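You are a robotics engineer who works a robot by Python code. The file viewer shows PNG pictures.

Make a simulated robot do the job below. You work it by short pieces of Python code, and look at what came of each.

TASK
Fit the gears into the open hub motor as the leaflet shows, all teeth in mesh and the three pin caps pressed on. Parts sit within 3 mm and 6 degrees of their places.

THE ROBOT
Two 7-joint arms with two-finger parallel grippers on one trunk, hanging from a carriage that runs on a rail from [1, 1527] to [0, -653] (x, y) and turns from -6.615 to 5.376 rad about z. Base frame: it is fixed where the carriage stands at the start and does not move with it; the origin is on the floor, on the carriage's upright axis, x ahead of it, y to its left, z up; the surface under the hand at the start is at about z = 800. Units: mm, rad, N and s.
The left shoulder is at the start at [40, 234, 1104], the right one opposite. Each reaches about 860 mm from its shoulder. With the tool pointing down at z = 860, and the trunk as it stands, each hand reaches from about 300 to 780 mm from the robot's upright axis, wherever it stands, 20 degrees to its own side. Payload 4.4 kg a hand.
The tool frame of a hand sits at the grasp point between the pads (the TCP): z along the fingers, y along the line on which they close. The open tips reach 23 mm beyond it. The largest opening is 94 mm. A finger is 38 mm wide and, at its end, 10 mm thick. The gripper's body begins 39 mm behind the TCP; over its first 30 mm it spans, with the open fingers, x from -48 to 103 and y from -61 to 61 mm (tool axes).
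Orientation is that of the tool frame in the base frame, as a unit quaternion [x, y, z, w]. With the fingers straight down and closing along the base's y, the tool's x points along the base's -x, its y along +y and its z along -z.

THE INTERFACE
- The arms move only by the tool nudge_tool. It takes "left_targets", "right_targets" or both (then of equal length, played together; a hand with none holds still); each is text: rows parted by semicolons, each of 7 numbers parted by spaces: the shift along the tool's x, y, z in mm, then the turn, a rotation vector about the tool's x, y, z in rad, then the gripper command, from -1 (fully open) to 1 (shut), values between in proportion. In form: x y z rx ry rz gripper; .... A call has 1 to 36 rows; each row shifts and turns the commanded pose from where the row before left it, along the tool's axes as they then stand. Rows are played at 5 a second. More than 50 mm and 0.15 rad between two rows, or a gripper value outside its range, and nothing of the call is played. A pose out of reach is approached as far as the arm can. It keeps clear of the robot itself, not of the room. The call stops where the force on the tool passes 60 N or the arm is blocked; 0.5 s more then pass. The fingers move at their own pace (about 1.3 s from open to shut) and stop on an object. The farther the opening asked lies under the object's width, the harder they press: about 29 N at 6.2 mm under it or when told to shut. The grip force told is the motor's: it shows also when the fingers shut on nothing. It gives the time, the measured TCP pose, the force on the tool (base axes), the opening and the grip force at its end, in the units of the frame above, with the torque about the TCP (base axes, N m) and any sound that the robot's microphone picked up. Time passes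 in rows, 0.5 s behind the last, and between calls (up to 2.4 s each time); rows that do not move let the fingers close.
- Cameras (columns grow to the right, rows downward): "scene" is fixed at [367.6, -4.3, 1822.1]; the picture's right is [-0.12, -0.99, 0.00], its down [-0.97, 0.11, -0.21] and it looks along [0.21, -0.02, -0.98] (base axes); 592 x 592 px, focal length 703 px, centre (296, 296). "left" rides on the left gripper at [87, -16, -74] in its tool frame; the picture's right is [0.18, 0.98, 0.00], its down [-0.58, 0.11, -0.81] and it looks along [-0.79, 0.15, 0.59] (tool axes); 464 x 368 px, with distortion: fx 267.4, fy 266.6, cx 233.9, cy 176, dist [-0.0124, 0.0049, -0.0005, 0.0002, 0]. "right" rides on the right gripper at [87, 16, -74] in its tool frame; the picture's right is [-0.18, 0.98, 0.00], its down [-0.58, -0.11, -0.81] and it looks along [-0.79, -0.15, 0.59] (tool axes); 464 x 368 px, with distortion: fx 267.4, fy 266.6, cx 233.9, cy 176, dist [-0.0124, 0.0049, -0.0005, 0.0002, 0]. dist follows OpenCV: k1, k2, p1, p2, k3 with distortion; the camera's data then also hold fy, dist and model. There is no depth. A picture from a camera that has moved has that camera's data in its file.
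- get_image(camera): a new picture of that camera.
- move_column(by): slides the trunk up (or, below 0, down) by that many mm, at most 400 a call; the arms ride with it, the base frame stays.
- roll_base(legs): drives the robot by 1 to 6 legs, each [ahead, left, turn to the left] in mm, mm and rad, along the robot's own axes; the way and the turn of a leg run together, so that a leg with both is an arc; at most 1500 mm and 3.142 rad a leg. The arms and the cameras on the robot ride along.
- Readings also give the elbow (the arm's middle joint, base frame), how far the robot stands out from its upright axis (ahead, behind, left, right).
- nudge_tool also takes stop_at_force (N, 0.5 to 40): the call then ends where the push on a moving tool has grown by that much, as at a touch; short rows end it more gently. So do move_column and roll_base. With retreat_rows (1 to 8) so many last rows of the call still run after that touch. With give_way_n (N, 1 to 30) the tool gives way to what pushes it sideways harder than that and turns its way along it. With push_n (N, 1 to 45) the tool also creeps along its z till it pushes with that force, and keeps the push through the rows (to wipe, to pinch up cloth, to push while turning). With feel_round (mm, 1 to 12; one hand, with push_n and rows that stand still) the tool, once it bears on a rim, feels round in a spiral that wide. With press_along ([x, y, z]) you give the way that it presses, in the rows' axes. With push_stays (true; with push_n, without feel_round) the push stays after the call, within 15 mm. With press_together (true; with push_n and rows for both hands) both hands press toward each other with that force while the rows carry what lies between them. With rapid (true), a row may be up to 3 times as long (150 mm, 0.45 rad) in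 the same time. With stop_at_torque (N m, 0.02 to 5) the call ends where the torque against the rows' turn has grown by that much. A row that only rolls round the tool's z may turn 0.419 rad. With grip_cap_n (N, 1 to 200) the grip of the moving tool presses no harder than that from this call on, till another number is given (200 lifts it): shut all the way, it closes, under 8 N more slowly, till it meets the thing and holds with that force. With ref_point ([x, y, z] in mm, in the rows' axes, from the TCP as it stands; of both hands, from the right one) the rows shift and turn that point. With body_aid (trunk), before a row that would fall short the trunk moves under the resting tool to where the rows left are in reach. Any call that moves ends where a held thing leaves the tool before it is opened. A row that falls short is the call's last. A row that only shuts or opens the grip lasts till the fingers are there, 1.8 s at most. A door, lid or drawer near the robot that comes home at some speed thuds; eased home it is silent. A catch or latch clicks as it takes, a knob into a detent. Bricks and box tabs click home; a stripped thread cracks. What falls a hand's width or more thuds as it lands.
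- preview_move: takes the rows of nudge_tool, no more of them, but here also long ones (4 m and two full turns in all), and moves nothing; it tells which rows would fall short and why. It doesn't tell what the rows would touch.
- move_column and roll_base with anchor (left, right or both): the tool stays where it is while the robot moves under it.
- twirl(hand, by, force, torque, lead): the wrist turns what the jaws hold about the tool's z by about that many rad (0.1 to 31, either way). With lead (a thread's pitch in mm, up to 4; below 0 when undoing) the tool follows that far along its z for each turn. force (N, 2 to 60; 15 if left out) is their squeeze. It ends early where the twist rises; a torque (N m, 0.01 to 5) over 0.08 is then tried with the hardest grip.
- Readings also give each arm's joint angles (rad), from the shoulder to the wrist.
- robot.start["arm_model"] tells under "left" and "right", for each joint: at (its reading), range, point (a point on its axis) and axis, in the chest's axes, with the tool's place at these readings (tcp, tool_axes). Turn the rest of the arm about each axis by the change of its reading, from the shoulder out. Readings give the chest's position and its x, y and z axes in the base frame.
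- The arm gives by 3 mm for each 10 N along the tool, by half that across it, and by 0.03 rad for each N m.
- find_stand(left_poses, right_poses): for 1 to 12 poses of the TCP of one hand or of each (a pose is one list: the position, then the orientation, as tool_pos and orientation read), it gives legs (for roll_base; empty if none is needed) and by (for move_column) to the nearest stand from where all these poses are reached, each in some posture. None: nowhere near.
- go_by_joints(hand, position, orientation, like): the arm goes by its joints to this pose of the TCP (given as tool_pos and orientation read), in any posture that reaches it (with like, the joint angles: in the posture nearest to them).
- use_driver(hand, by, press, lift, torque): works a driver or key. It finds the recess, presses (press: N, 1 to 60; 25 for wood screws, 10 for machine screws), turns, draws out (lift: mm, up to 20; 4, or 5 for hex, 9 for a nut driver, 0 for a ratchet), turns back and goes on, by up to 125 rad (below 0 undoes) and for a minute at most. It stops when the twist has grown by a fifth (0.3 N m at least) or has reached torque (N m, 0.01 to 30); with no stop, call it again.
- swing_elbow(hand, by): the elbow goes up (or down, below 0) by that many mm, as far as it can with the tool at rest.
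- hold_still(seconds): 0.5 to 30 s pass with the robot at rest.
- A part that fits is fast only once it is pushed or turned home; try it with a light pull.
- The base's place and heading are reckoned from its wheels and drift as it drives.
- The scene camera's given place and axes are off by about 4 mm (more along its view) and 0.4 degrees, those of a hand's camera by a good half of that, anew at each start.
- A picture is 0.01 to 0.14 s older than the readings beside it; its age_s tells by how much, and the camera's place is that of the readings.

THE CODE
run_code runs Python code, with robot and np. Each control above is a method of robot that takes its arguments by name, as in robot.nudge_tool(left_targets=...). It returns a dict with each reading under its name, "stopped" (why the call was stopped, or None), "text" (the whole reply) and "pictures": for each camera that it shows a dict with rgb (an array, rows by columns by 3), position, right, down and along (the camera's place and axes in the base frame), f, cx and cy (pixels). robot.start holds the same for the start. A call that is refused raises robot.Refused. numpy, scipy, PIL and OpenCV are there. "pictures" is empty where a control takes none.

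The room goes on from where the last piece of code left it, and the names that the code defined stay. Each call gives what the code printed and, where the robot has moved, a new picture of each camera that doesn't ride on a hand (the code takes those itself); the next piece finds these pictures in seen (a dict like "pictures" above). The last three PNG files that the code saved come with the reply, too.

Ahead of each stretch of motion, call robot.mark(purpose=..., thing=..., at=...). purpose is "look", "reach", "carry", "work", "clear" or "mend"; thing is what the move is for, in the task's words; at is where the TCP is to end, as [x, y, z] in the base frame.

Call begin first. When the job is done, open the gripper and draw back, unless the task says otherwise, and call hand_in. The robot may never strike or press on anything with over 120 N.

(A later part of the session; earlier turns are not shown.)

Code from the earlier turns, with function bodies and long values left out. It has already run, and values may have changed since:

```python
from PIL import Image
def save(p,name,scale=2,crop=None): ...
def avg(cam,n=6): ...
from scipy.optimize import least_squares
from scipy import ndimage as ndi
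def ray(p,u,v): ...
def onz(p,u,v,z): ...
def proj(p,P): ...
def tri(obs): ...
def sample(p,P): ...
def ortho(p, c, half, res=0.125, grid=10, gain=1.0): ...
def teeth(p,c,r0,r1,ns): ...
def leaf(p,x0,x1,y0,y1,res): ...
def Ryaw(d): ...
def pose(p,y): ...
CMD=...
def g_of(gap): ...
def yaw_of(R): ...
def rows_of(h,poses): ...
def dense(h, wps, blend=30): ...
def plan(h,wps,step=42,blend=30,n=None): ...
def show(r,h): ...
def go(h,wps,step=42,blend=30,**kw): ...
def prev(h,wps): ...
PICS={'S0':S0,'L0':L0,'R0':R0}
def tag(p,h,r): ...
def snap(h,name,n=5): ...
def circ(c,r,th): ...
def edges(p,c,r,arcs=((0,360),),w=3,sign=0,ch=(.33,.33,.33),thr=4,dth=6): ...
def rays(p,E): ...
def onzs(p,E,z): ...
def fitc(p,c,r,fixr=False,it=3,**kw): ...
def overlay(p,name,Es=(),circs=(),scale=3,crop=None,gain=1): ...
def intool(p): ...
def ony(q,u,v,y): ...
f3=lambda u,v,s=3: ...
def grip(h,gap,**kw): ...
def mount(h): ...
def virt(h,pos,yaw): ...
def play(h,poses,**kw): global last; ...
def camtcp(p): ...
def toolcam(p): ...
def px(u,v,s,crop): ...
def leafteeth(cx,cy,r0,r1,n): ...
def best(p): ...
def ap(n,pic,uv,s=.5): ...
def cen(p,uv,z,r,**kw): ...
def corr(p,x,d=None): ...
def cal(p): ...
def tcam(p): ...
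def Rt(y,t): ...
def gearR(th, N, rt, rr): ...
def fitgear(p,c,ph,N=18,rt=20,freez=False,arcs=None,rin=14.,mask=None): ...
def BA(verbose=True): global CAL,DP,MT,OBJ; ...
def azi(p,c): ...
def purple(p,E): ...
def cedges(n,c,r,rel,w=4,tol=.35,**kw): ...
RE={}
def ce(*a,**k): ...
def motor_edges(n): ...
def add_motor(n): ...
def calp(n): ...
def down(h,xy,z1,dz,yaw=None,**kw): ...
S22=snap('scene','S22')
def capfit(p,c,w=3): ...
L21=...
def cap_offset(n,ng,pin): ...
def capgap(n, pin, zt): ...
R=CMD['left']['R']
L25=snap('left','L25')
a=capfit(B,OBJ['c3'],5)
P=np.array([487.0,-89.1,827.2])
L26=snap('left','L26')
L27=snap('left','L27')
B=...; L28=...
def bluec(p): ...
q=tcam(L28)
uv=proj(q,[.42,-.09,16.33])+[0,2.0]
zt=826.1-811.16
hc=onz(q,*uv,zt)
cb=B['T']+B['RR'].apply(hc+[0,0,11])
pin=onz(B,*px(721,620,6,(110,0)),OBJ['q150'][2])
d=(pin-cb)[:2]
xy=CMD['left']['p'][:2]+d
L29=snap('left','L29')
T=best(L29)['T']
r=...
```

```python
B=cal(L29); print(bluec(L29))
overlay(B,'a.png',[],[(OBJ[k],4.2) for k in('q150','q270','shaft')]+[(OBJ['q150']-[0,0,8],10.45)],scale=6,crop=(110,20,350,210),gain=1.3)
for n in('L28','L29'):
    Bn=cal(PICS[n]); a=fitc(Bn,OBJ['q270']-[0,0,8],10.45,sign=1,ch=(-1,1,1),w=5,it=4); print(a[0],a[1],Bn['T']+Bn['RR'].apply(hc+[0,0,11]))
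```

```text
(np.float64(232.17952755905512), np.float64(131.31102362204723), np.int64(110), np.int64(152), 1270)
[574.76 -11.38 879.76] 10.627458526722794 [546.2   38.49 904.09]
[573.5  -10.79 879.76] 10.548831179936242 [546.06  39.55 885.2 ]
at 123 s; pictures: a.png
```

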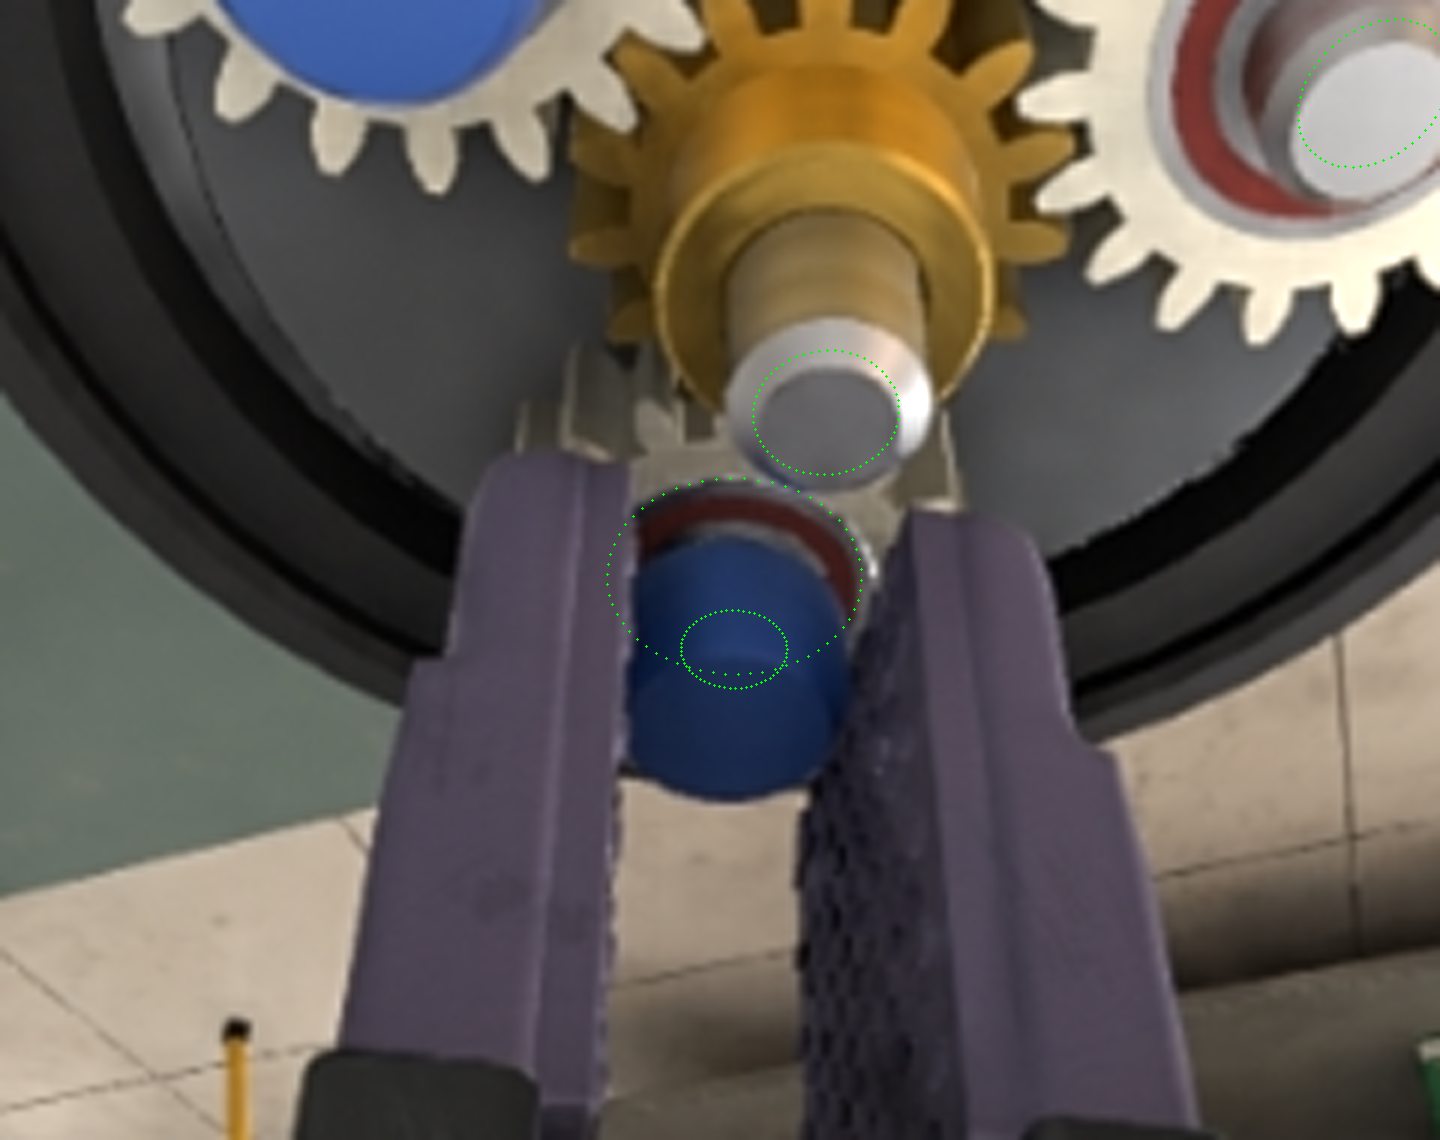

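```python
def locate(n,ptsl,circs=()):
    Bp=best(PICS[n])
    def f(d):
        C=corr(Bp,CAL[Bp['h']],d); res=[d/[.8,.8,.8,1.2,1.2,1.2]]+[(proj(C,P)-uv)/.5 for P,uv in ptsl]
        for c,E in circs:
            if len(E): res.append((np.linalg.norm(onzs(C,E,c[2])[:,:2]-c[:2],axis=1)-c[3])/.45)
        return np.concatenate(res)
    o=least_squares(f,np.zeros(6),loss='soft_l1'); print(n,'shift',o.x,'cost',o.cost); return corr(Bp,CAL[Bp['h']],o.x)
RE['L29']=motor_edges('L29')
mc=lambda n:[(OBJ[k],E) for k,E in zip(('rim','ledge','floor'),RE[n])]
C28=locate('L28',[(OBJ['shaft'],px(802,363,6,(110,0))),(OBJ['q270'],px(1294,82,6,(110,0))),(OBJ['q150'],px(721,620,6,(110,0)))],mc('L28'))
C29=locate('L29',[(OBJ['shaft'],px(829,430,6,(110,20))),(OBJ['q270'],px(1372,123,6,(110,20)))],mc('L29'))
for Cn in (C28,C29): print(Cn['T']+Cn['RR'].apply(hc+[0,0,11]))
print(onz(C28,*px(721,620,6,(110,0)),OBJ['q150'][2]),OBJ['q150'])
```

```text
L29 [573.84  22.98 871.5 ] 66.52 38 39
L29 [574.55  23.66 861.5 ] 50.17 17 19
L28 shift [-0.5   0.19 -0.85  0.88  0.2   0.36] cost 4.6403567038634685
L29 shift [ 1.08 -0.11 -0.01  0.21  0.35  0.27] cost 12.922904880146206
[545.7   38.71 903.24]
[547.13  39.45 885.18]
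[546.81  38.93 887.75] [546.46  38.79 887.75]
at 123 s; pictures: none, as the robot has not moved
```

```python
xy=xy+[-.5,-.6]
robot.mark(purpose='work',thing='second pin cap',at=[546.5,38.7,905])
r=down('left',xy,898,lambda z:.7 if z>909 else 1.1,stop_at_force=25)
L30=snap('left','L30'); print(best(L30)['T'],bluec(L30))
overlay(cal(L30),'a.png',scale=6,crop=(110,20,350,210),gain=1.3)
```

```text
t 126.2 pos [546.6, 38.5, 907.2] cmd [546.98  39.25 898.  ] yaw 150.09 z [ 0.11 -0.03] F [-4.8, 3.1, 16.8] T [0.01, 0.04, -0.05] gap 18.0 28.9 stop None
   > left joints allow a turn about the tool's z of: [3.84, -2.094]
   > heard: snap
[546.37  39.07 907.18] (np.float64(232.1992156862745), np.float64(131.86117647058825), np.int64(110), np.int64(153), 1275)
at 126 s; pictures: scene, a.png
```

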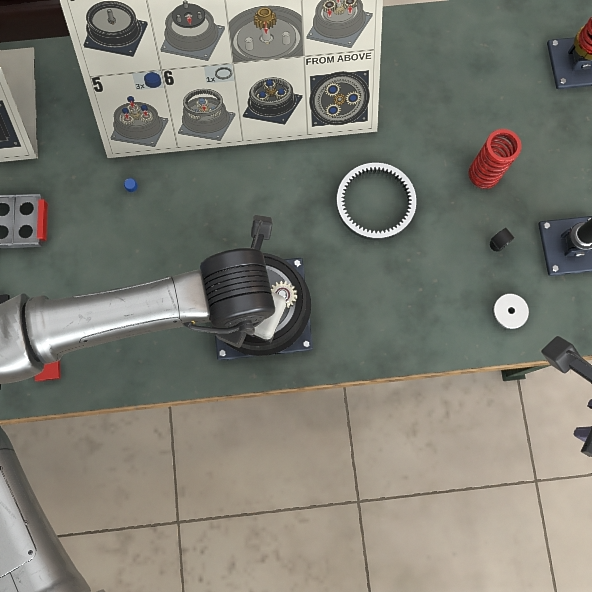

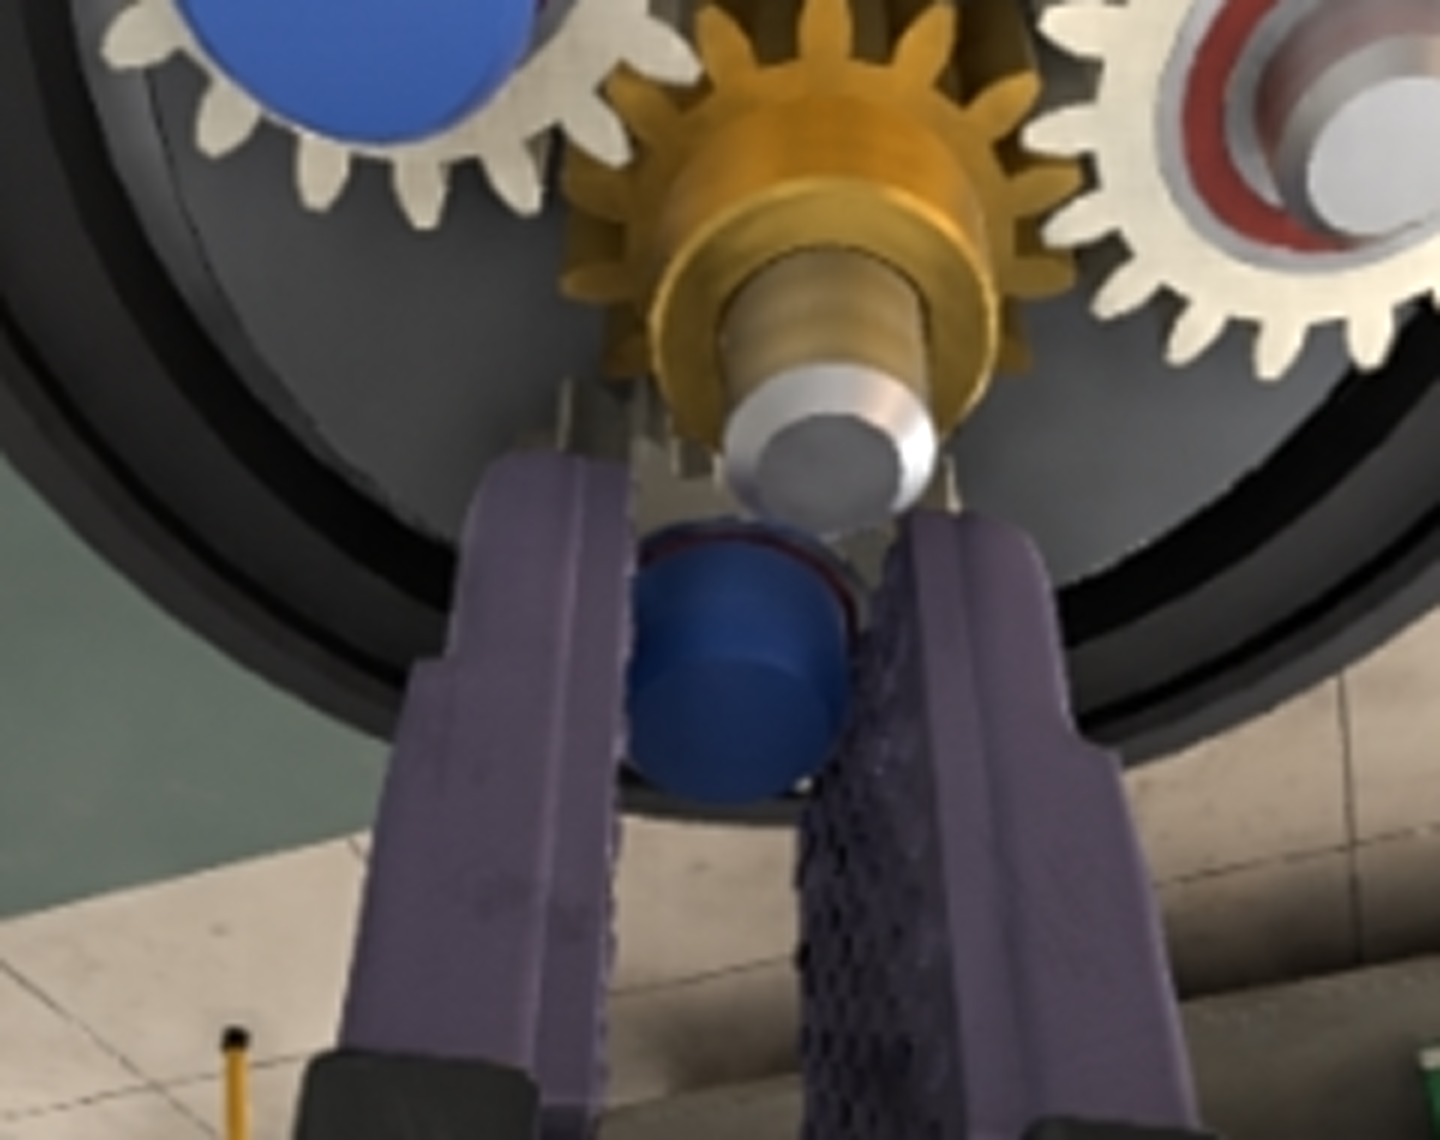

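```python
R=CMD['left']['R']
r=play('left',[(np.array([*xy,z]),R,1) for z in (902,906,908.5,909.6,909.6,909.6)])
print([k for k in r if 'mean' in k]); Fm=r['left_mean force']
if Fm[2]<-2:
    robot.mark(purpose='clear',thing='second pin cap',at=[547,39,950])
    r=play('left',[(np.array([*xy,908]),R,g_of(26))])
    robot.mark(purpose='reach',thing='third pin cap',at=[788,201,827])
    r=go('left',[([*xy,958],150,26),([786,199,925],90,32),([786,199,860],90,32)],step=42,blend=25)
    L31=snap('left','L31'); S31=snap('scene','S31'); B=cal(L31); print(B['T'],OBJ['c1'])
    a=capfit(B,OBJ['c1'],5); print(a[0],a[1],a[3])
    overlay(B,'a.png',[a[2]],[(OBJ['c1'],7.9)],scale=3,gain=1.3)
```

```text
t 127.5 pos [546.6, 38.5, 910.2] cmd [546.98  39.25 909.6 ] yaw 150.09 z [-0.08  0.14] F [1.5, 0.5, -4.7] T [0.02, 0.08, -0.02] gap 18.0 28.8 stop None
   > left_mean force: [0.81, -0.38, -4.71]
   > right_mean force: [-0.22, -0.28, 0.2]
   > left joints allow a turn about the tool's z of: [3.84, -2.094]
['left_mean force', 'right_mean force']
t 128.2 pos [546.8, 38.3, 910.6] cmd [546.98  39.25 908.  ] yaw 150.09 z [0.03 0.11] F [-0.6, 0.1, -0.1] T [0.0, -0.05, 0.03] gap 26.0 0.0 stop None
   > left joints allow a turn about the tool's z of: [3.84, -2.094]
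t 131.3 pos [785.2, 199.3, 859.7] cmd [786. 199. 860.] yaw 90.00 z [0.08 0.24] F [-0.7, 0.1, 0.5] T [-0.03, 0.01, 0.0] gap 31.7 0.1 stop None
   > left joints allow a turn about the tool's z of: [1.92, -4.014]
[785.3  199.33 859.89] [787.85 201.15 811.16]
[786.49 201.28 811.16] 8.48934548802544 0.12010193898665555
at 131 s; pictures: scene, a.png
```

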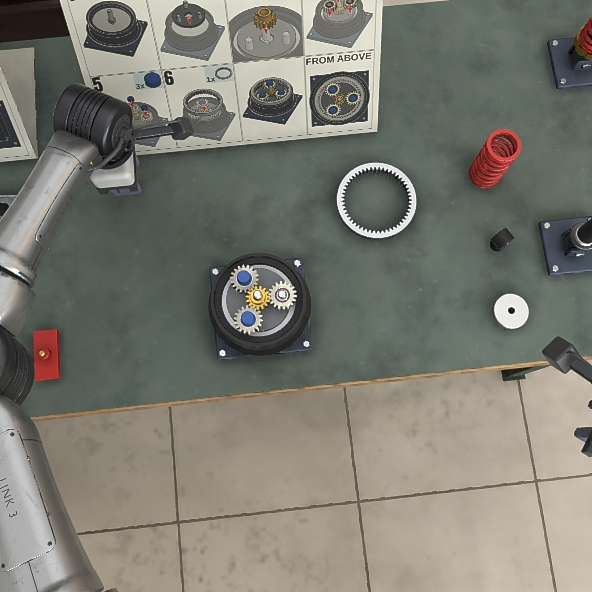

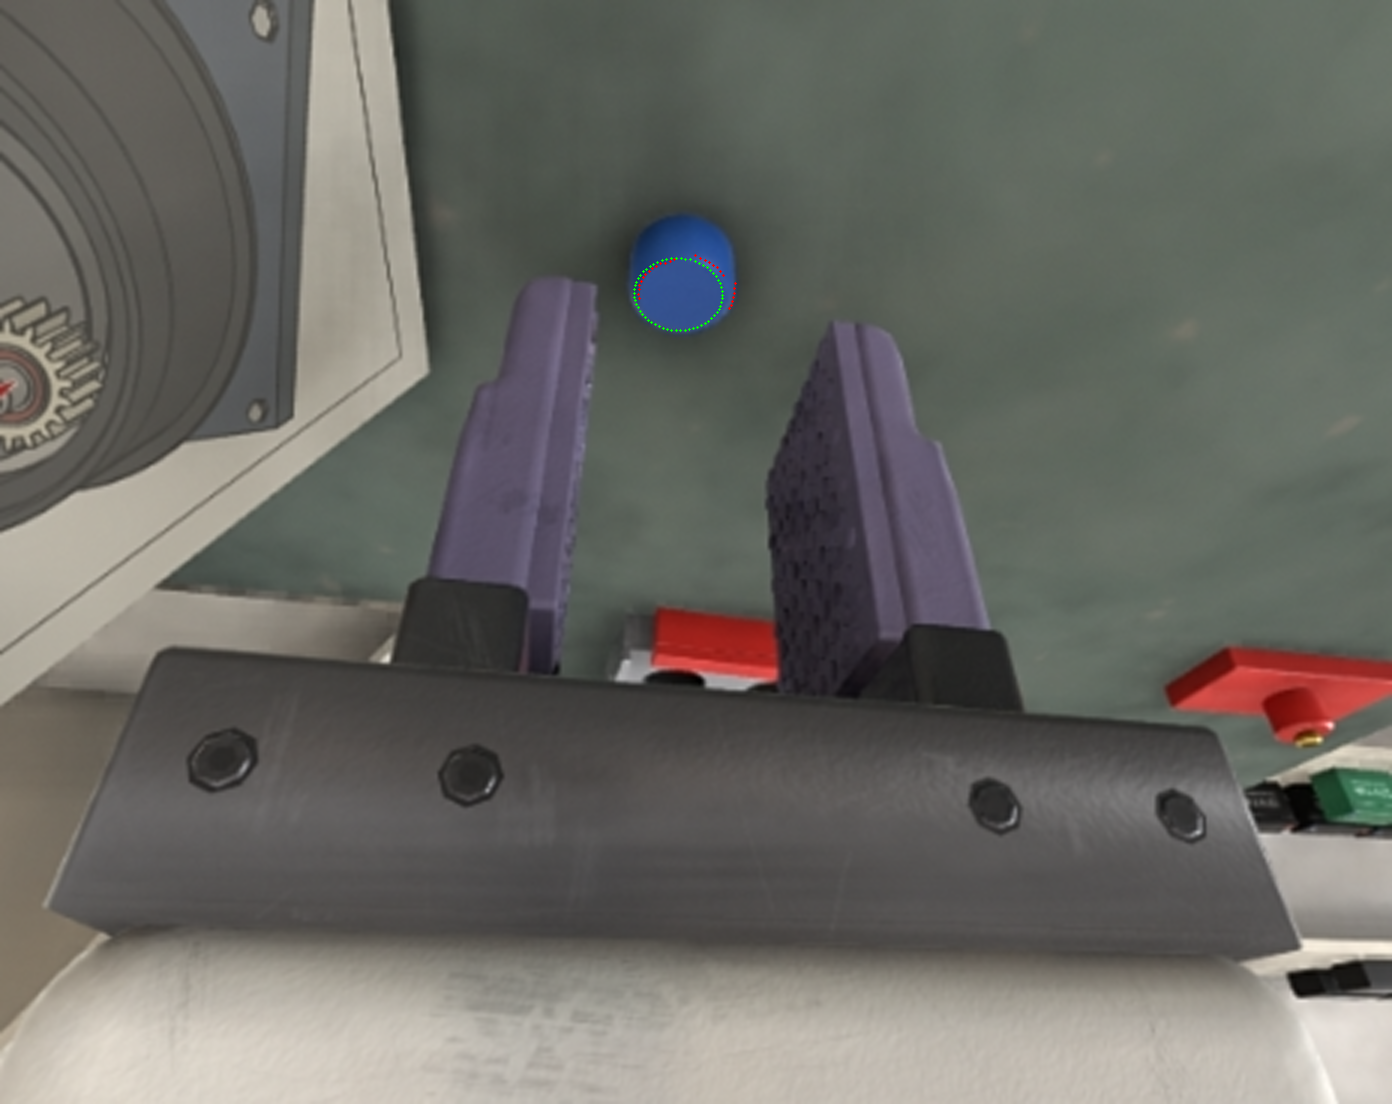

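```python
P=np.array([788.0,201.2,827.2])
r=go('left',[(P+[0,0,15],90,32),(P,90,32)],step=20)
L32=snap('left','L32'); print(best(L32)['T'])
r=grip('left',0)
L33=snap('left','L33'); print(best(L33)['T'])
if 16<r['left_finger_gap']<21:
    robot.mark(purpose='carry',thing='third pin cap',at=[575.2,-10.7,907])
    r=go('left',[(P+[-5,0,100],90,None),([576,-10.3,955],90,None),([576,-10.3,930],90,None)],step=38,blend=45)
    L34=snap('left','L34'); B=cal(L34); print(B['T'],bluec(L34))
    RE['L34']=motor_edges('L34')
    overlay(B,'a.png',RE['L34'],[(OBJ[k],4.2) for k in('q270','shaft')]+[(OBJ[k]+[0,0,4.1],7.9) for k in('q30','q150')],scale=6,crop=(110,20,350,210),gain=1.3)
Image.fromarray(np.hstack([ortho(cal(p),[575.1,22,880],62,.16) for p in(S22,S31)])).save('b.png')
```

```text
t 132.4 pos [786.8, 201.6, 827.8] cmd [788.  201.2 827.2] yaw 90.00 z [0.08 0.24] F [-0.1, -1.1, 0.0] T [-0.01, 0.01, 0.0] gap 31.7 0.1 stop None
   > left joints allow a turn about the tool's z of: [1.92, -4.014]
[786.83 201.38 827.46]
t 133.2 pos [787.3, 201.3, 828.0] cmd [788.  201.2 827.2] yaw 90.00 z [0.08 0.24] F [0.4, 0.4, 0.6] T [-0.01, 0.01, 0.0] gap 17.8 28.9 stop None
   > left_mean force: [0.13, 0.17, 0.21]
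   > right_mean force: [0.17, 0.15, 0.1]
   > left joints allow a turn about the tool's z of: [1.92, -4.014]
[787.52 202.05 828.04]
t 136.5 pos [573.9, -12.5, 930.9] cmd [576.  -10.3 930. ] yaw 90.00 z [-0.08  0.24] F [-0.7, 0.0, 0.0] T [0.0, 0.0, -0.01] gap 17.9 29.0 stop None
   > left joints allow a turn about the tool's z of: [2.793, -3.142]
[574.06 -11.69 931.25] (np.float64(232.0158371040724), np.float64(127.94645550527903), np.int64(107), np.int64(149), 1326)
L34 [574.61  23.81 871.5 ] 66.8 36 36
L34 [574.54  24.6  867.  ] 53.03 19 20
L34 [574.82  22.18 861.5 ] 51.39 14 17
at 136 s; pictures: scene, a.png, b.png
```

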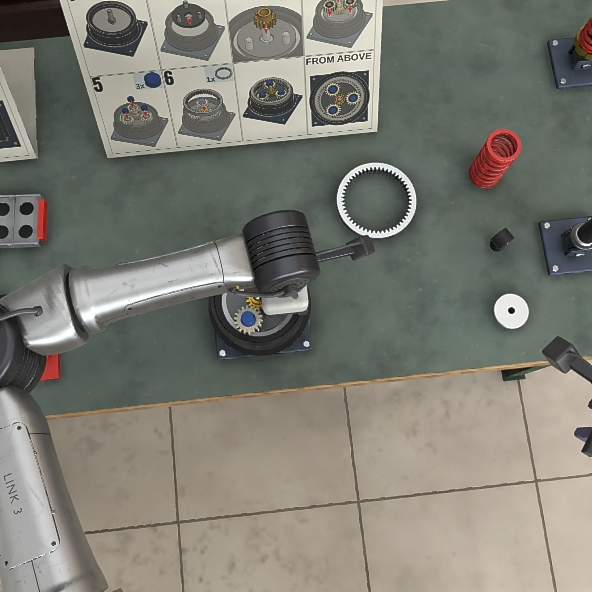

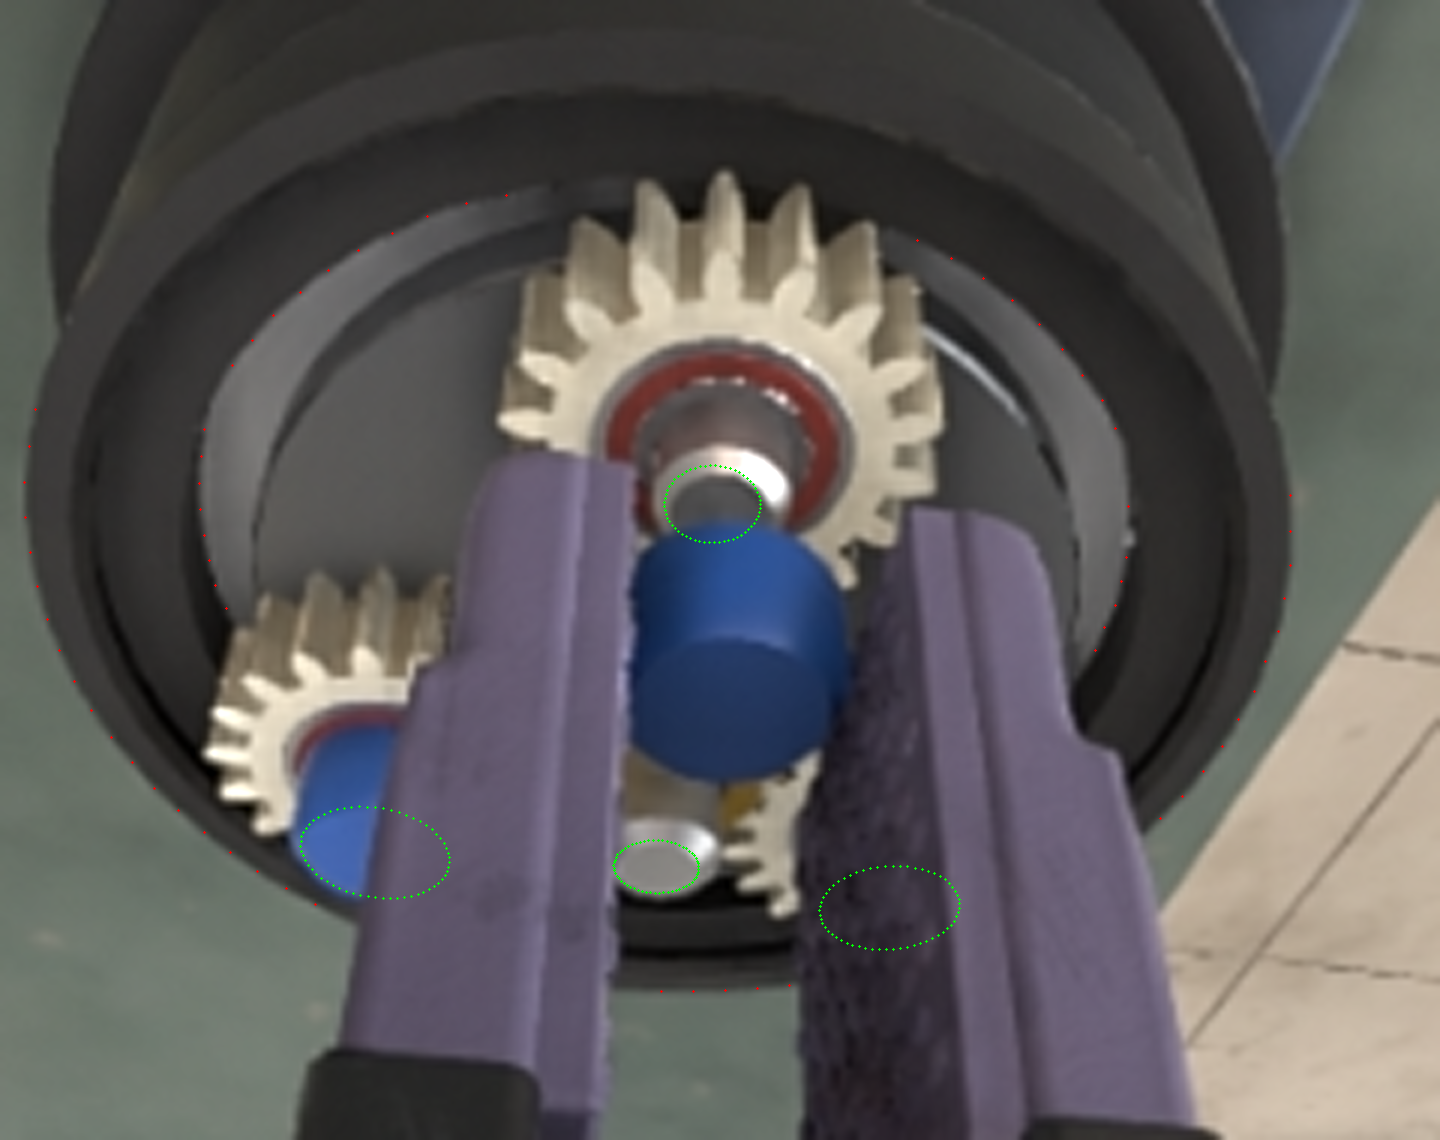

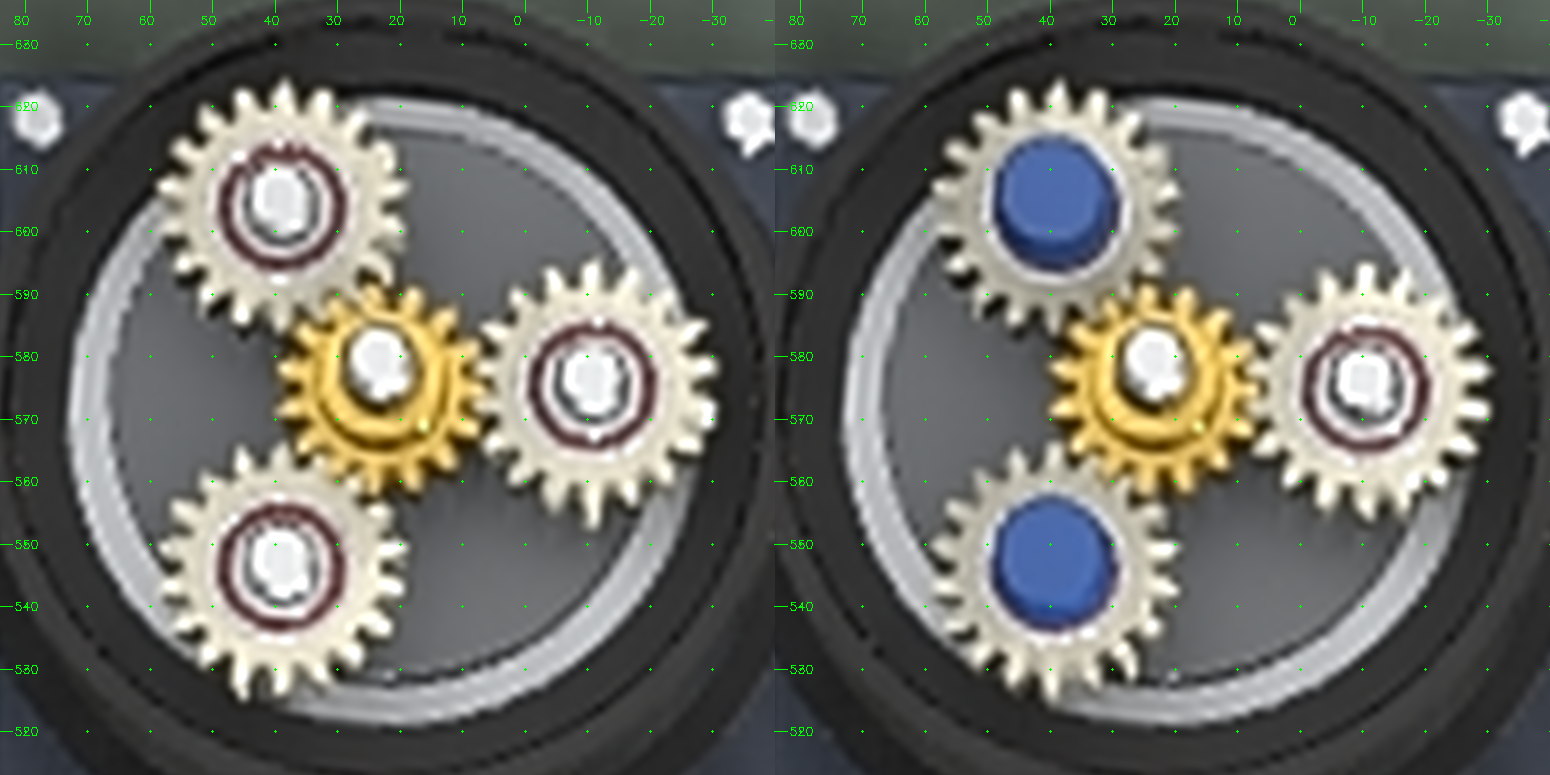

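```python
Cn=locate('L34',[(OBJ['shaft'],px(661,870,6,(110,20)))],mc('L34'))
q=tcam(L34); uv=proj(q,[.42,-.09,16.33])+[0,-1.3]; zt=827.7-811.16; hc=onz(q,*uv,zt); cb=Cn['T']+Cn['RR'].apply(hc+[0,0,11])
pin=onz(Cn,*px(722,511,6,(110,20)),OBJ['q270'][2]); a0=azi(Cn,OBJ['q270'])
b=fitc(Cn,OBJ['q270']-[0,0,8],10.45,sign=1,ch=(-1,1,1),w=3,arcs=((a0-90,a0+105),))
d=((pin+b[0])/2-cb)[:2]; print(hc,cb,pin,b[0],b[1],d)
assert np.abs(d).max()<3
xy=CMD['left']['p'][:2]+d*.85
r=down('left',xy,904,lambda z:3.5 if z>920 else .8,stop_at_force=10)
L35=snap('left','L35'); T=best(L35)['T']; print(T,'cap bottom',T[2]-zt-11)
if T[2]-zt-11<883.8:
    robot.mark(purpose='work',thing='third pin cap',at=[575.2,-10.4,907])
    r=down('left',xy,CMD['left']['p'][2]-9.5,1.2,stop_at_force=25)
    L35=snap('left','L36'); print(best(L35)['T'],bluec(L35))
overlay(cal(L35),'a.png',scale=6,crop=(110,20,350,210),gain=1.3)
```

```text
L34 shift [ 0.28  0.27 -0.78 -0.06  0.04 -0.02] cost 2.85198659896909
[ 1.05 -0.2  16.54] [574.48 -12.32 902.92] [574.6  -10.44 887.76] [574.78 -11.71 879.76] 10.464095796099182 [0.2  1.24]
t 141.5 pos [576.0, -10.2, 909.4] cmd [576.14  -9.47 909.43] yaw 90.00 z [-0.08  0.24] F [-0.5, 0.2, -2.1] T [0.02, 0.02, 0.02] gap 17.9 28.9 stop stopped in row 23 (left hand): the force on the tool changed by as much as was asked; the commanded pose now lies on the row's line, as far along as the tool got
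   > left joints allow a turn about the tool's z of: [2.793, -3.142]
   > heard: snap
   > stopped in row 23 (left hand): the force on the tool changed by as much as was asked; the commanded pose now lies on the row's line, as far along as the tool got
[574.73  -9.75 908.37] cap bottom 880.8259052885115
t 143.4 pos [576.1, -10.1, 909.4] cmd [576.17  -9.25 899.9 ] yaw 90.00 z [ 0.08 -0.08] F [-5.1, 2.0, 17.0] T [0.05, 0.11, 0.0] gap 17.9 29.4 stop None
   > left joints allow a turn about the tool's z of: [2.793, -3.142]
[575.41  -9.89 909.31] (np.float64(232.0698557327259), np.float64(128.3371298405467), np.int64(107), np.int64(149), 1317)
at 143 s; pictures: scene, a.png
```

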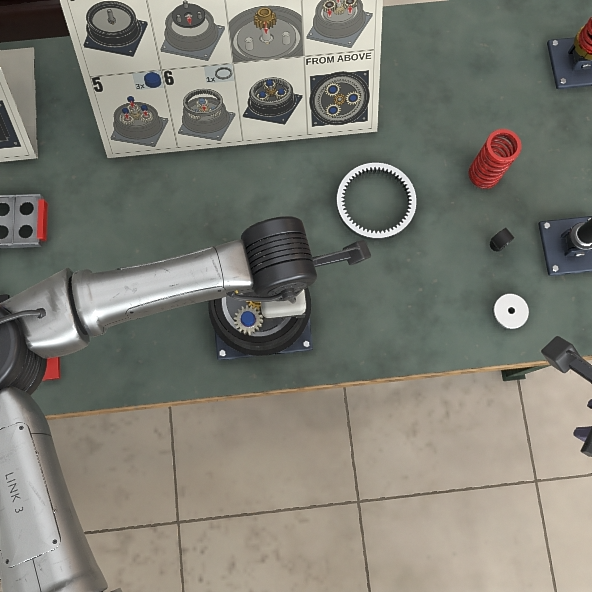

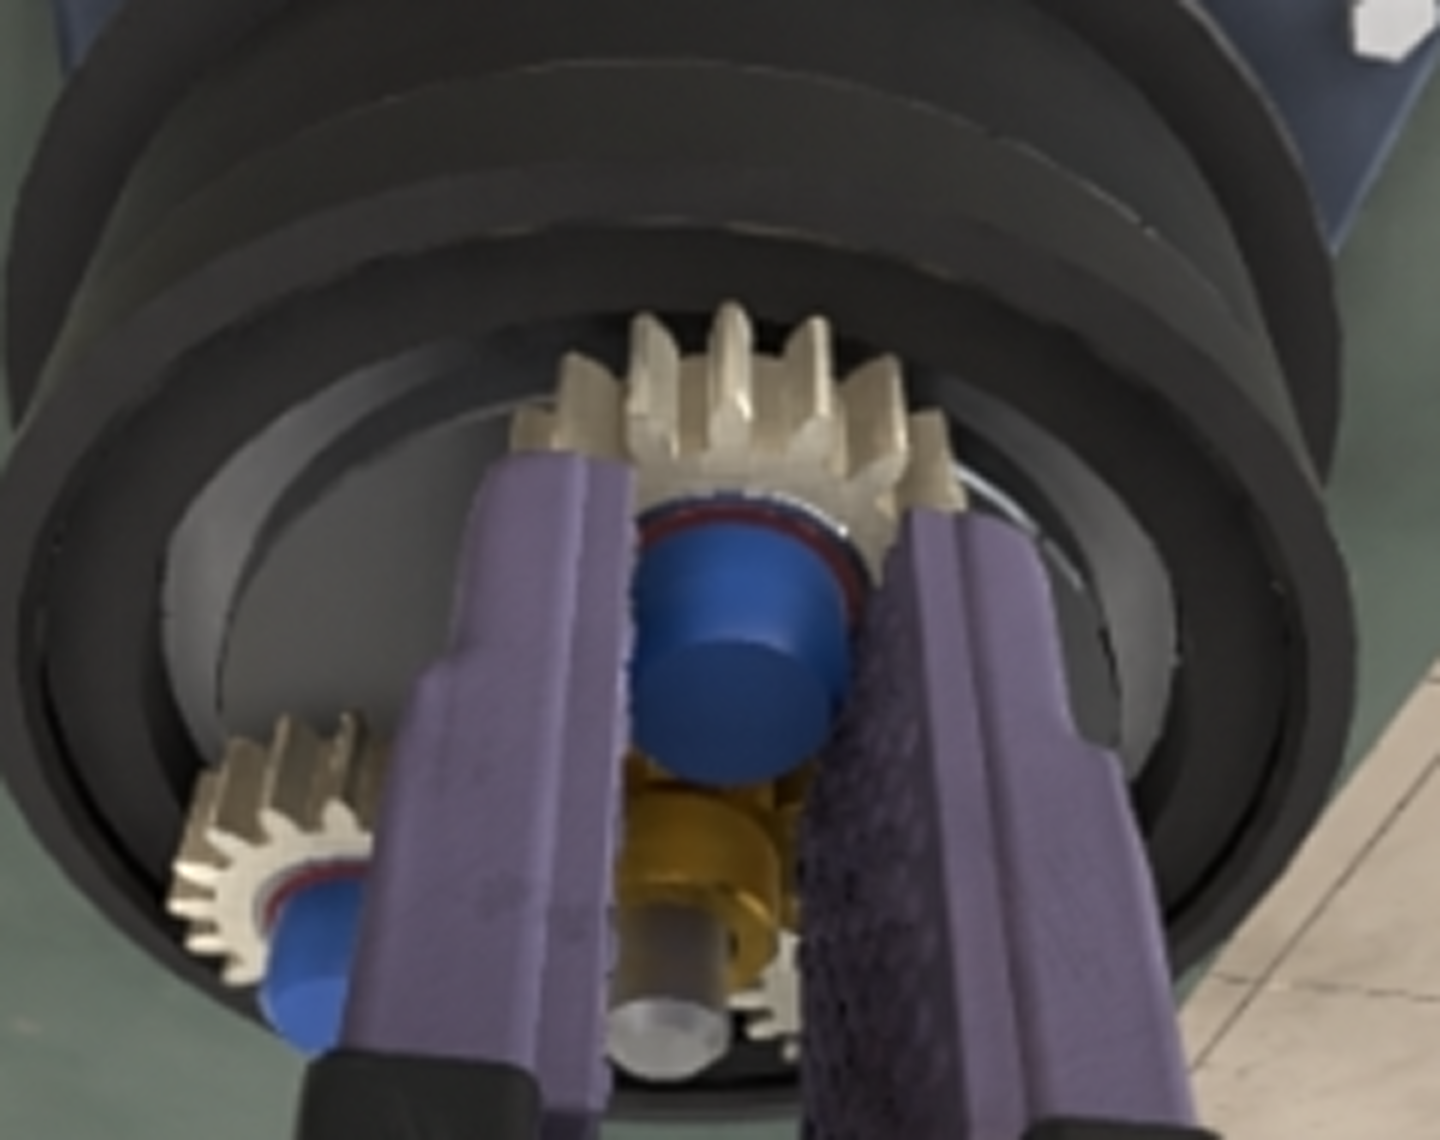

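```python
R=CMD['left']['R']
r=play('left',[(np.array([*xy,z]),R,1) for z in (904,907.5,909.4,909.8,909.8,909.8)]); Fm=r['left_mean force']
C=cal(S31); rc=OBJ['ring']; print(rc,teeth(C,rc[:3],49.5,52,[51]))
G=rc[:2]+53.6*np.array([np.cos(np.radians(86.7)),np.sin(np.radians(86.7))])
txt=robot.preview_move(left_targets=rows_of('left',[([*xy,955],R,-1),([*G,930],Ryaw(176.7),-1),([*G,824],Ryaw(176.7),-1),([*G,940],Ryaw(176.7),-1),([575,76,940],Ryaw(180),-1),([575,76,890],Ryaw(180),-1)]))['text']; print(txt)
if Fm[2]<-1.5 and txt.startswith('every'):
    robot.mark(purpose='clear',thing='third pin cap',at=[576,-9,950])
    r=play('left',[(np.array([*xy,909.4]),R,g_of(26))])
    robot.mark(purpose='reach',thing='ring gear',at=[*G,826])
    r=go('left',[([*xy,958],90,26),([G[0]+8,G[1],925],176.7,30),([G[0]+8,G[1],858],176.7,30)],step=42,blend=25)
    L37=snap('left','L37'); S37=snap('scene','S37'); B=cal(L37); print(B['T'])
    overlay(B,'a.png',[],[(rc[:3],60.3),(rc[:3],49)],scale=3,gain=1.1)
```

```text
t 144.7 pos [575.9, -10.2, 909.4] cmd [576.17  -9.25 909.8 ] yaw 90.00 z [0.08 0.08] F [1.2, -1.0, -3.6] T [-0.04, -0.02, -0.01] gap 17.9 29.3 stop None
   > left_mean force: [0.53, -0.54, -2.95]
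   > right_mean force: [0.08, -0.53, 0.54]
   > left joints allow a turn about the tool's z of: [2.793, -3.142]
[ 720.58 -169.13  813.81   60.37] [(51, np.float64(53.0), np.float64(-1.55))]
every row is in reach
t 145.5 pos [575.1, -9.3, 910.1] cmd [576.17  -9.25 909.4 ] yaw 90.00 z [0.16 0.  ] F [0.0, 0.7, -0.2] T [0.02, 0.03, 0.0] gap 25.7 0.0 stop None
   > left joints allow a turn about the tool's z of: [2.793, -3.142]
t 149.3 pos [730.0, -114.5, 857.4] cmd [ 731.67 -115.62  858.  ] yaw 176.91 z [-0.12 -0.11] F [-0.1, -0.6, 1.2] T [0.01, 0.03, -0.02] gap 29.9 0.0 stop None
   > left joints allow a turn about the tool's z of: [3.84, -2.094]
[ 729.6  -114.35  857.89]
at 149 s; pictures: scene, a.png
```

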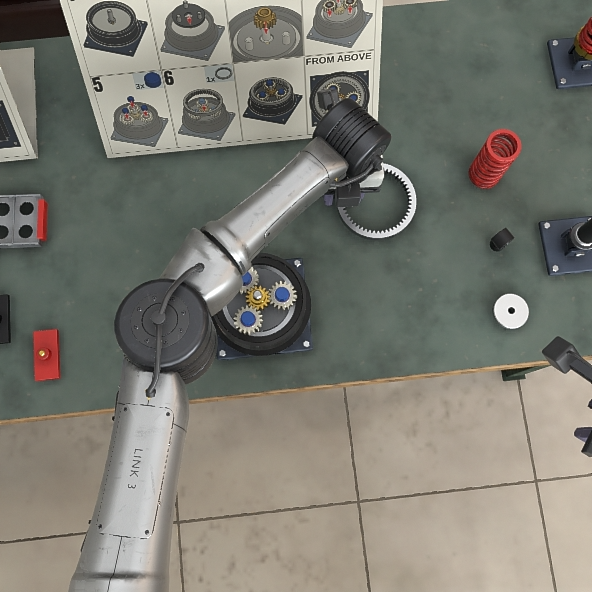

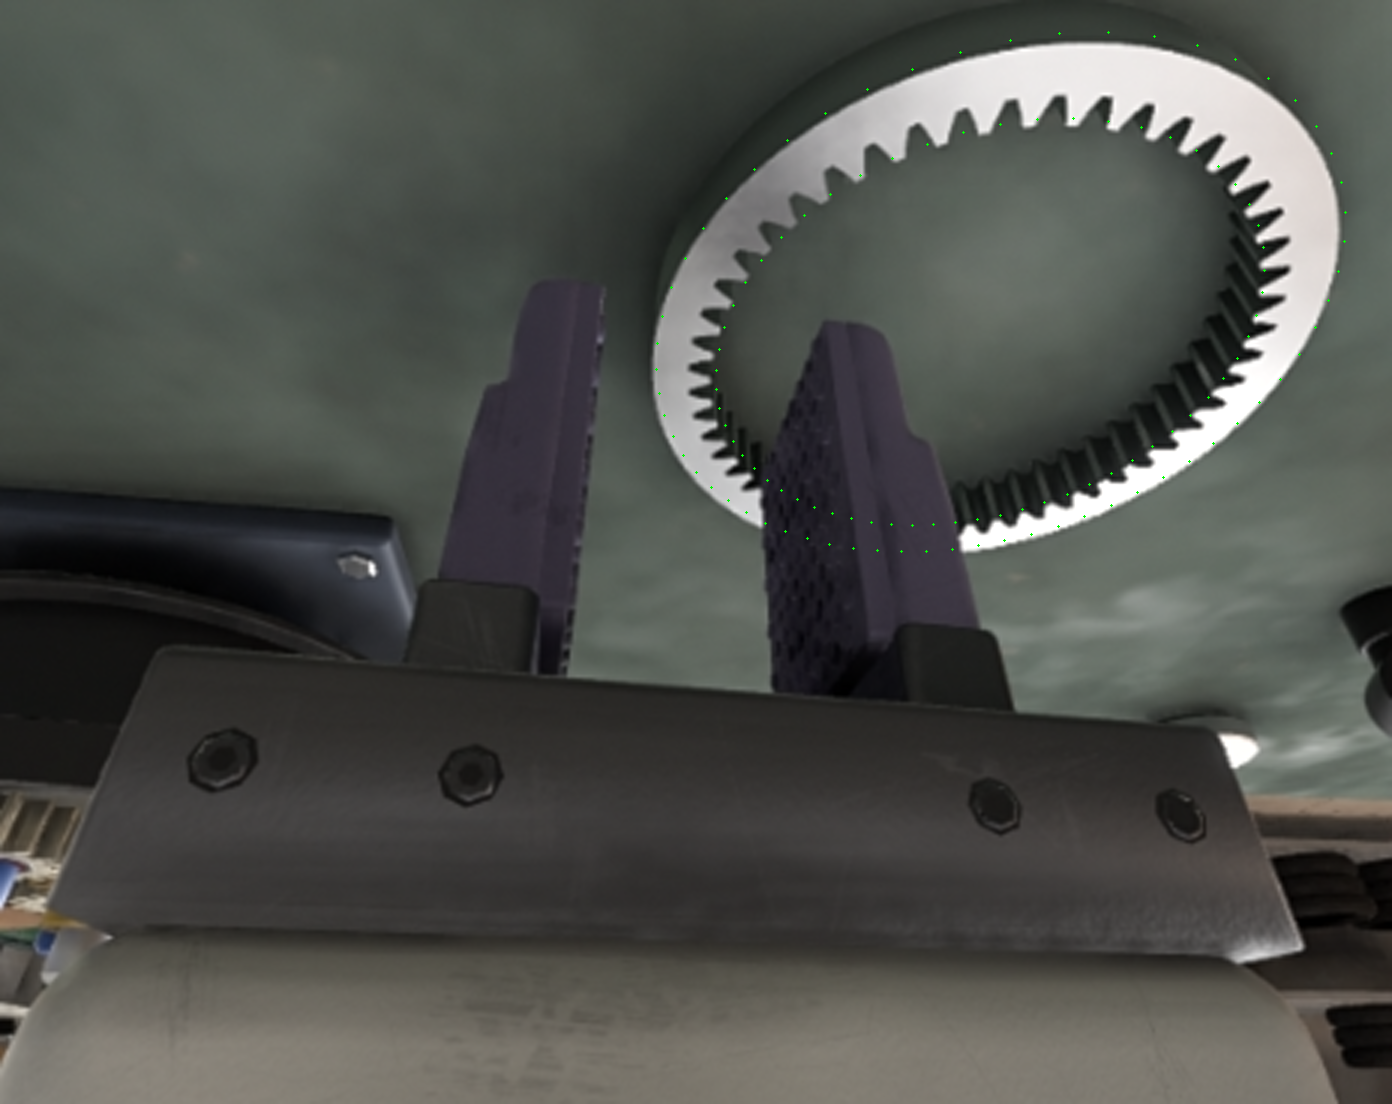

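```python
for z in (813,814,815,816):
    a=fitc(B,[rc[0]-1,rc[1],z],60.2,sign=-1,w=5,it=4,arcs=((-160,140),)); print(a[0],a[1],a[3])
a=fitc(B,[rc[0]-1,rc[1],814.3],60.2,sign=-1,w=5,it=4,arcs=((-160,140),)); c=a[0]
print(teeth(B,c,49.8,52.5,[51]))
th=np.radians(np.arange(-40,40,.1)); rs=np.arange(47,62,.25)
g=sample(B,np.stack([c[0]+rs[:,None]*np.cos(th),c[1]+rs[:,None]*np.sin(th),np.full((len(rs),len(th)),c[2])],-1))[...,0]
print([(r_,round(float((x>135).mean()),2)) for r_,x in zip(rs.tolist(),g) if r_<54.5])
Image.fromarray(ortho(B,c,68,.125)).save('a.png')
overlay(B,'b.png',[],[(c,a[1]),(c-[0,0,12],a[1]),(c-[0,0,14],a[1])],scale=8,crop=(260,0,440,70),gain=1.8)
```

```text
[ 718.1  -169.37  813.  ] 61.175559982326874 0.0384629540908108
[ 718.98 -168.8   814.  ] 60.64217225140126 0.040868972857389
[ 719.86 -168.23  815.  ] 60.10903231592566 0.040594326820944104
[ 720.74 -167.66  816.  ] 59.57837978891584 0.04607945746359121
[(51, np.float64(37.2), np.float64(-1.63))]
[(47.0, 0.0), (47.25, 0.0), (47.5, 0.0), (47.75, 0.0), (48.0, 0.0), (48.25, 0.0), (48.5, 0.0), (48.75, 0.0), (49.0, 0.0), (49.25, 0.0), (49.5, 0.21), (49.75, 0.29), (50.0, 0.33), (50.25, 0.34), (50.5, 0.36), (50.75, 0.39), (51.0, 0.41), (51.25, 0.44), (51.5, 0.48), (51.75, 0.5), (52.0, 0.53), (52.25, 0.56), (52.5, 0.6), (52.75, 0.63), (53.0, 0.66), (53.25, 0.69), (53.5, 0.74), (53.75, 0.93), (54.0, 1.0), (54.25, 1.0)]
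at 149 s; pictures: a.png, b.png
```

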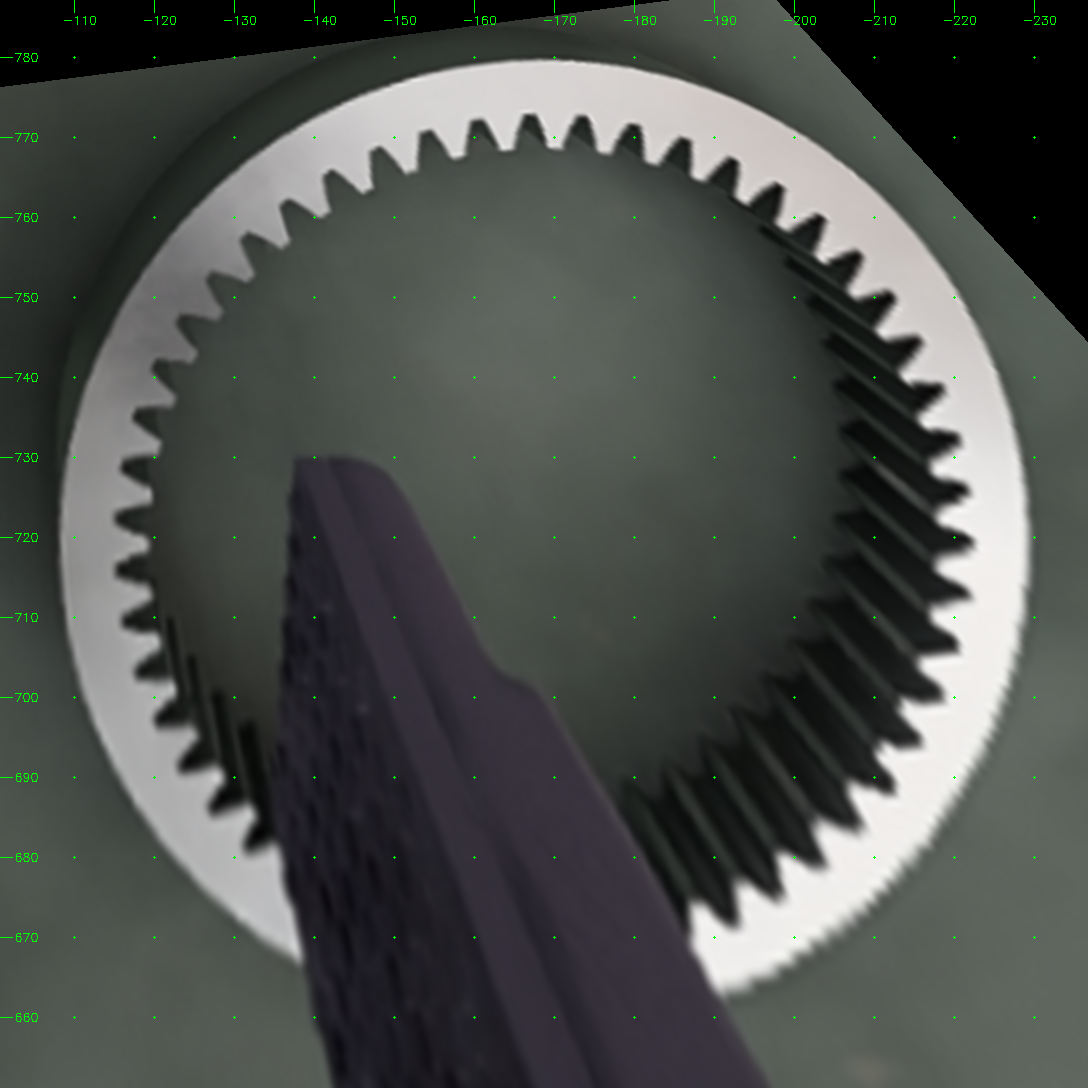

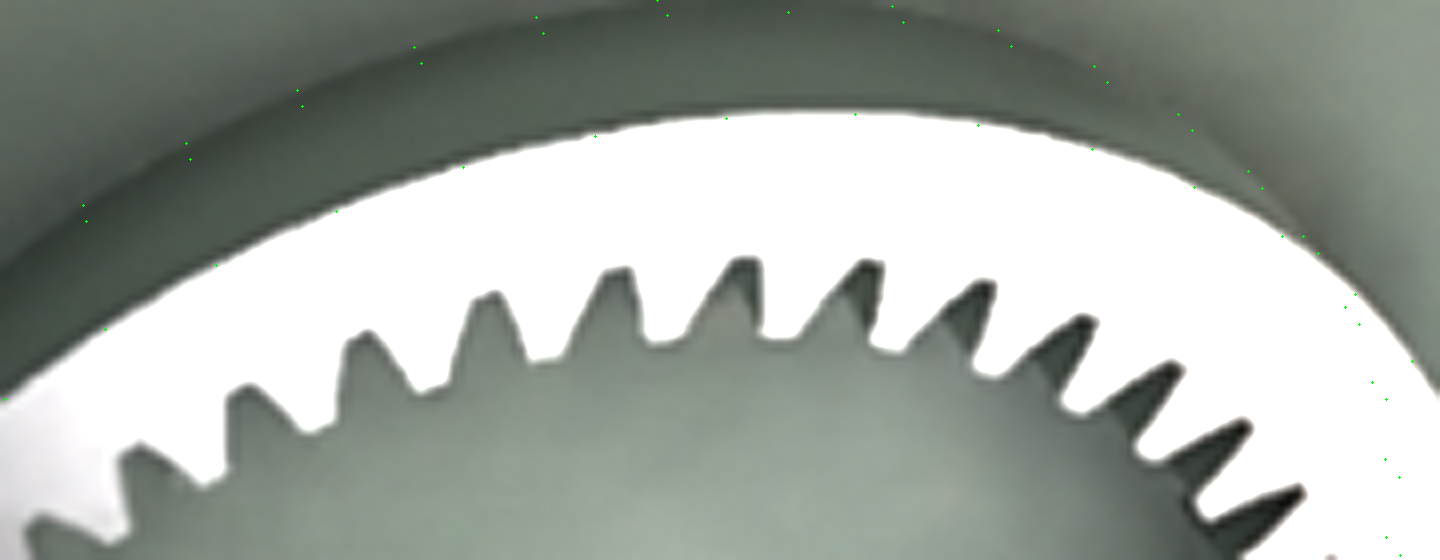

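```python
P=np.array([723.6,-115.4,825.5])
r=go('left',[(P+[0,0,18],176.6,30),(P,176.6,30)],step=16)
L38=snap('left','L38'); print(best(L38)['T']); q=tcam(L38)
for z in (10,11,12,13):
    a=fitc(q,onz(q,*proj(q,[0,53.6,11]),z),60.4,sign=-1,w=6,it=4,arcs=((-50,170),)); print(a[0],a[1],a[3],teeth(q,a[0],49.8,52.5,[51]))
overlay(L38,'a.png',[a[2]])
```

```text
t 150.6 pos [722.9, -115.7, 825.8] cmd [ 723.6 -115.4  825.5] yaw 176.79 z [-0.12 -0.11] F [-0.2, 0.5, 0.4] T [0.01, 0.01, 0.03] gap 29.9 0.0 stop None
   > left joints allow a turn about the tool's z of: [3.84, -2.094]
[ 723.08 -115.55  825.08]
[ 2.16 52.72 10.  ] 59.233923570412 0.05902684759166732 [(51, np.float64(27.0), np.float64(-1.5))]
[ 1.08 53.59 11.  ] 59.9783471400903 0.06631926567161983 [(51, np.float64(29.8), np.float64(-1.5))]
[-0.   54.44 12.  ] 60.71303760425791 0.06718674299403204 [(51, np.float64(29.3), np.float64(-1.51))]
[-1.09 55.26 13.  ] 61.44162844756687 0.04053457865682475 [(51, np.float64(25.0), np.float64(-1.52))]
at 151 s; pictures: scene, a.png
```

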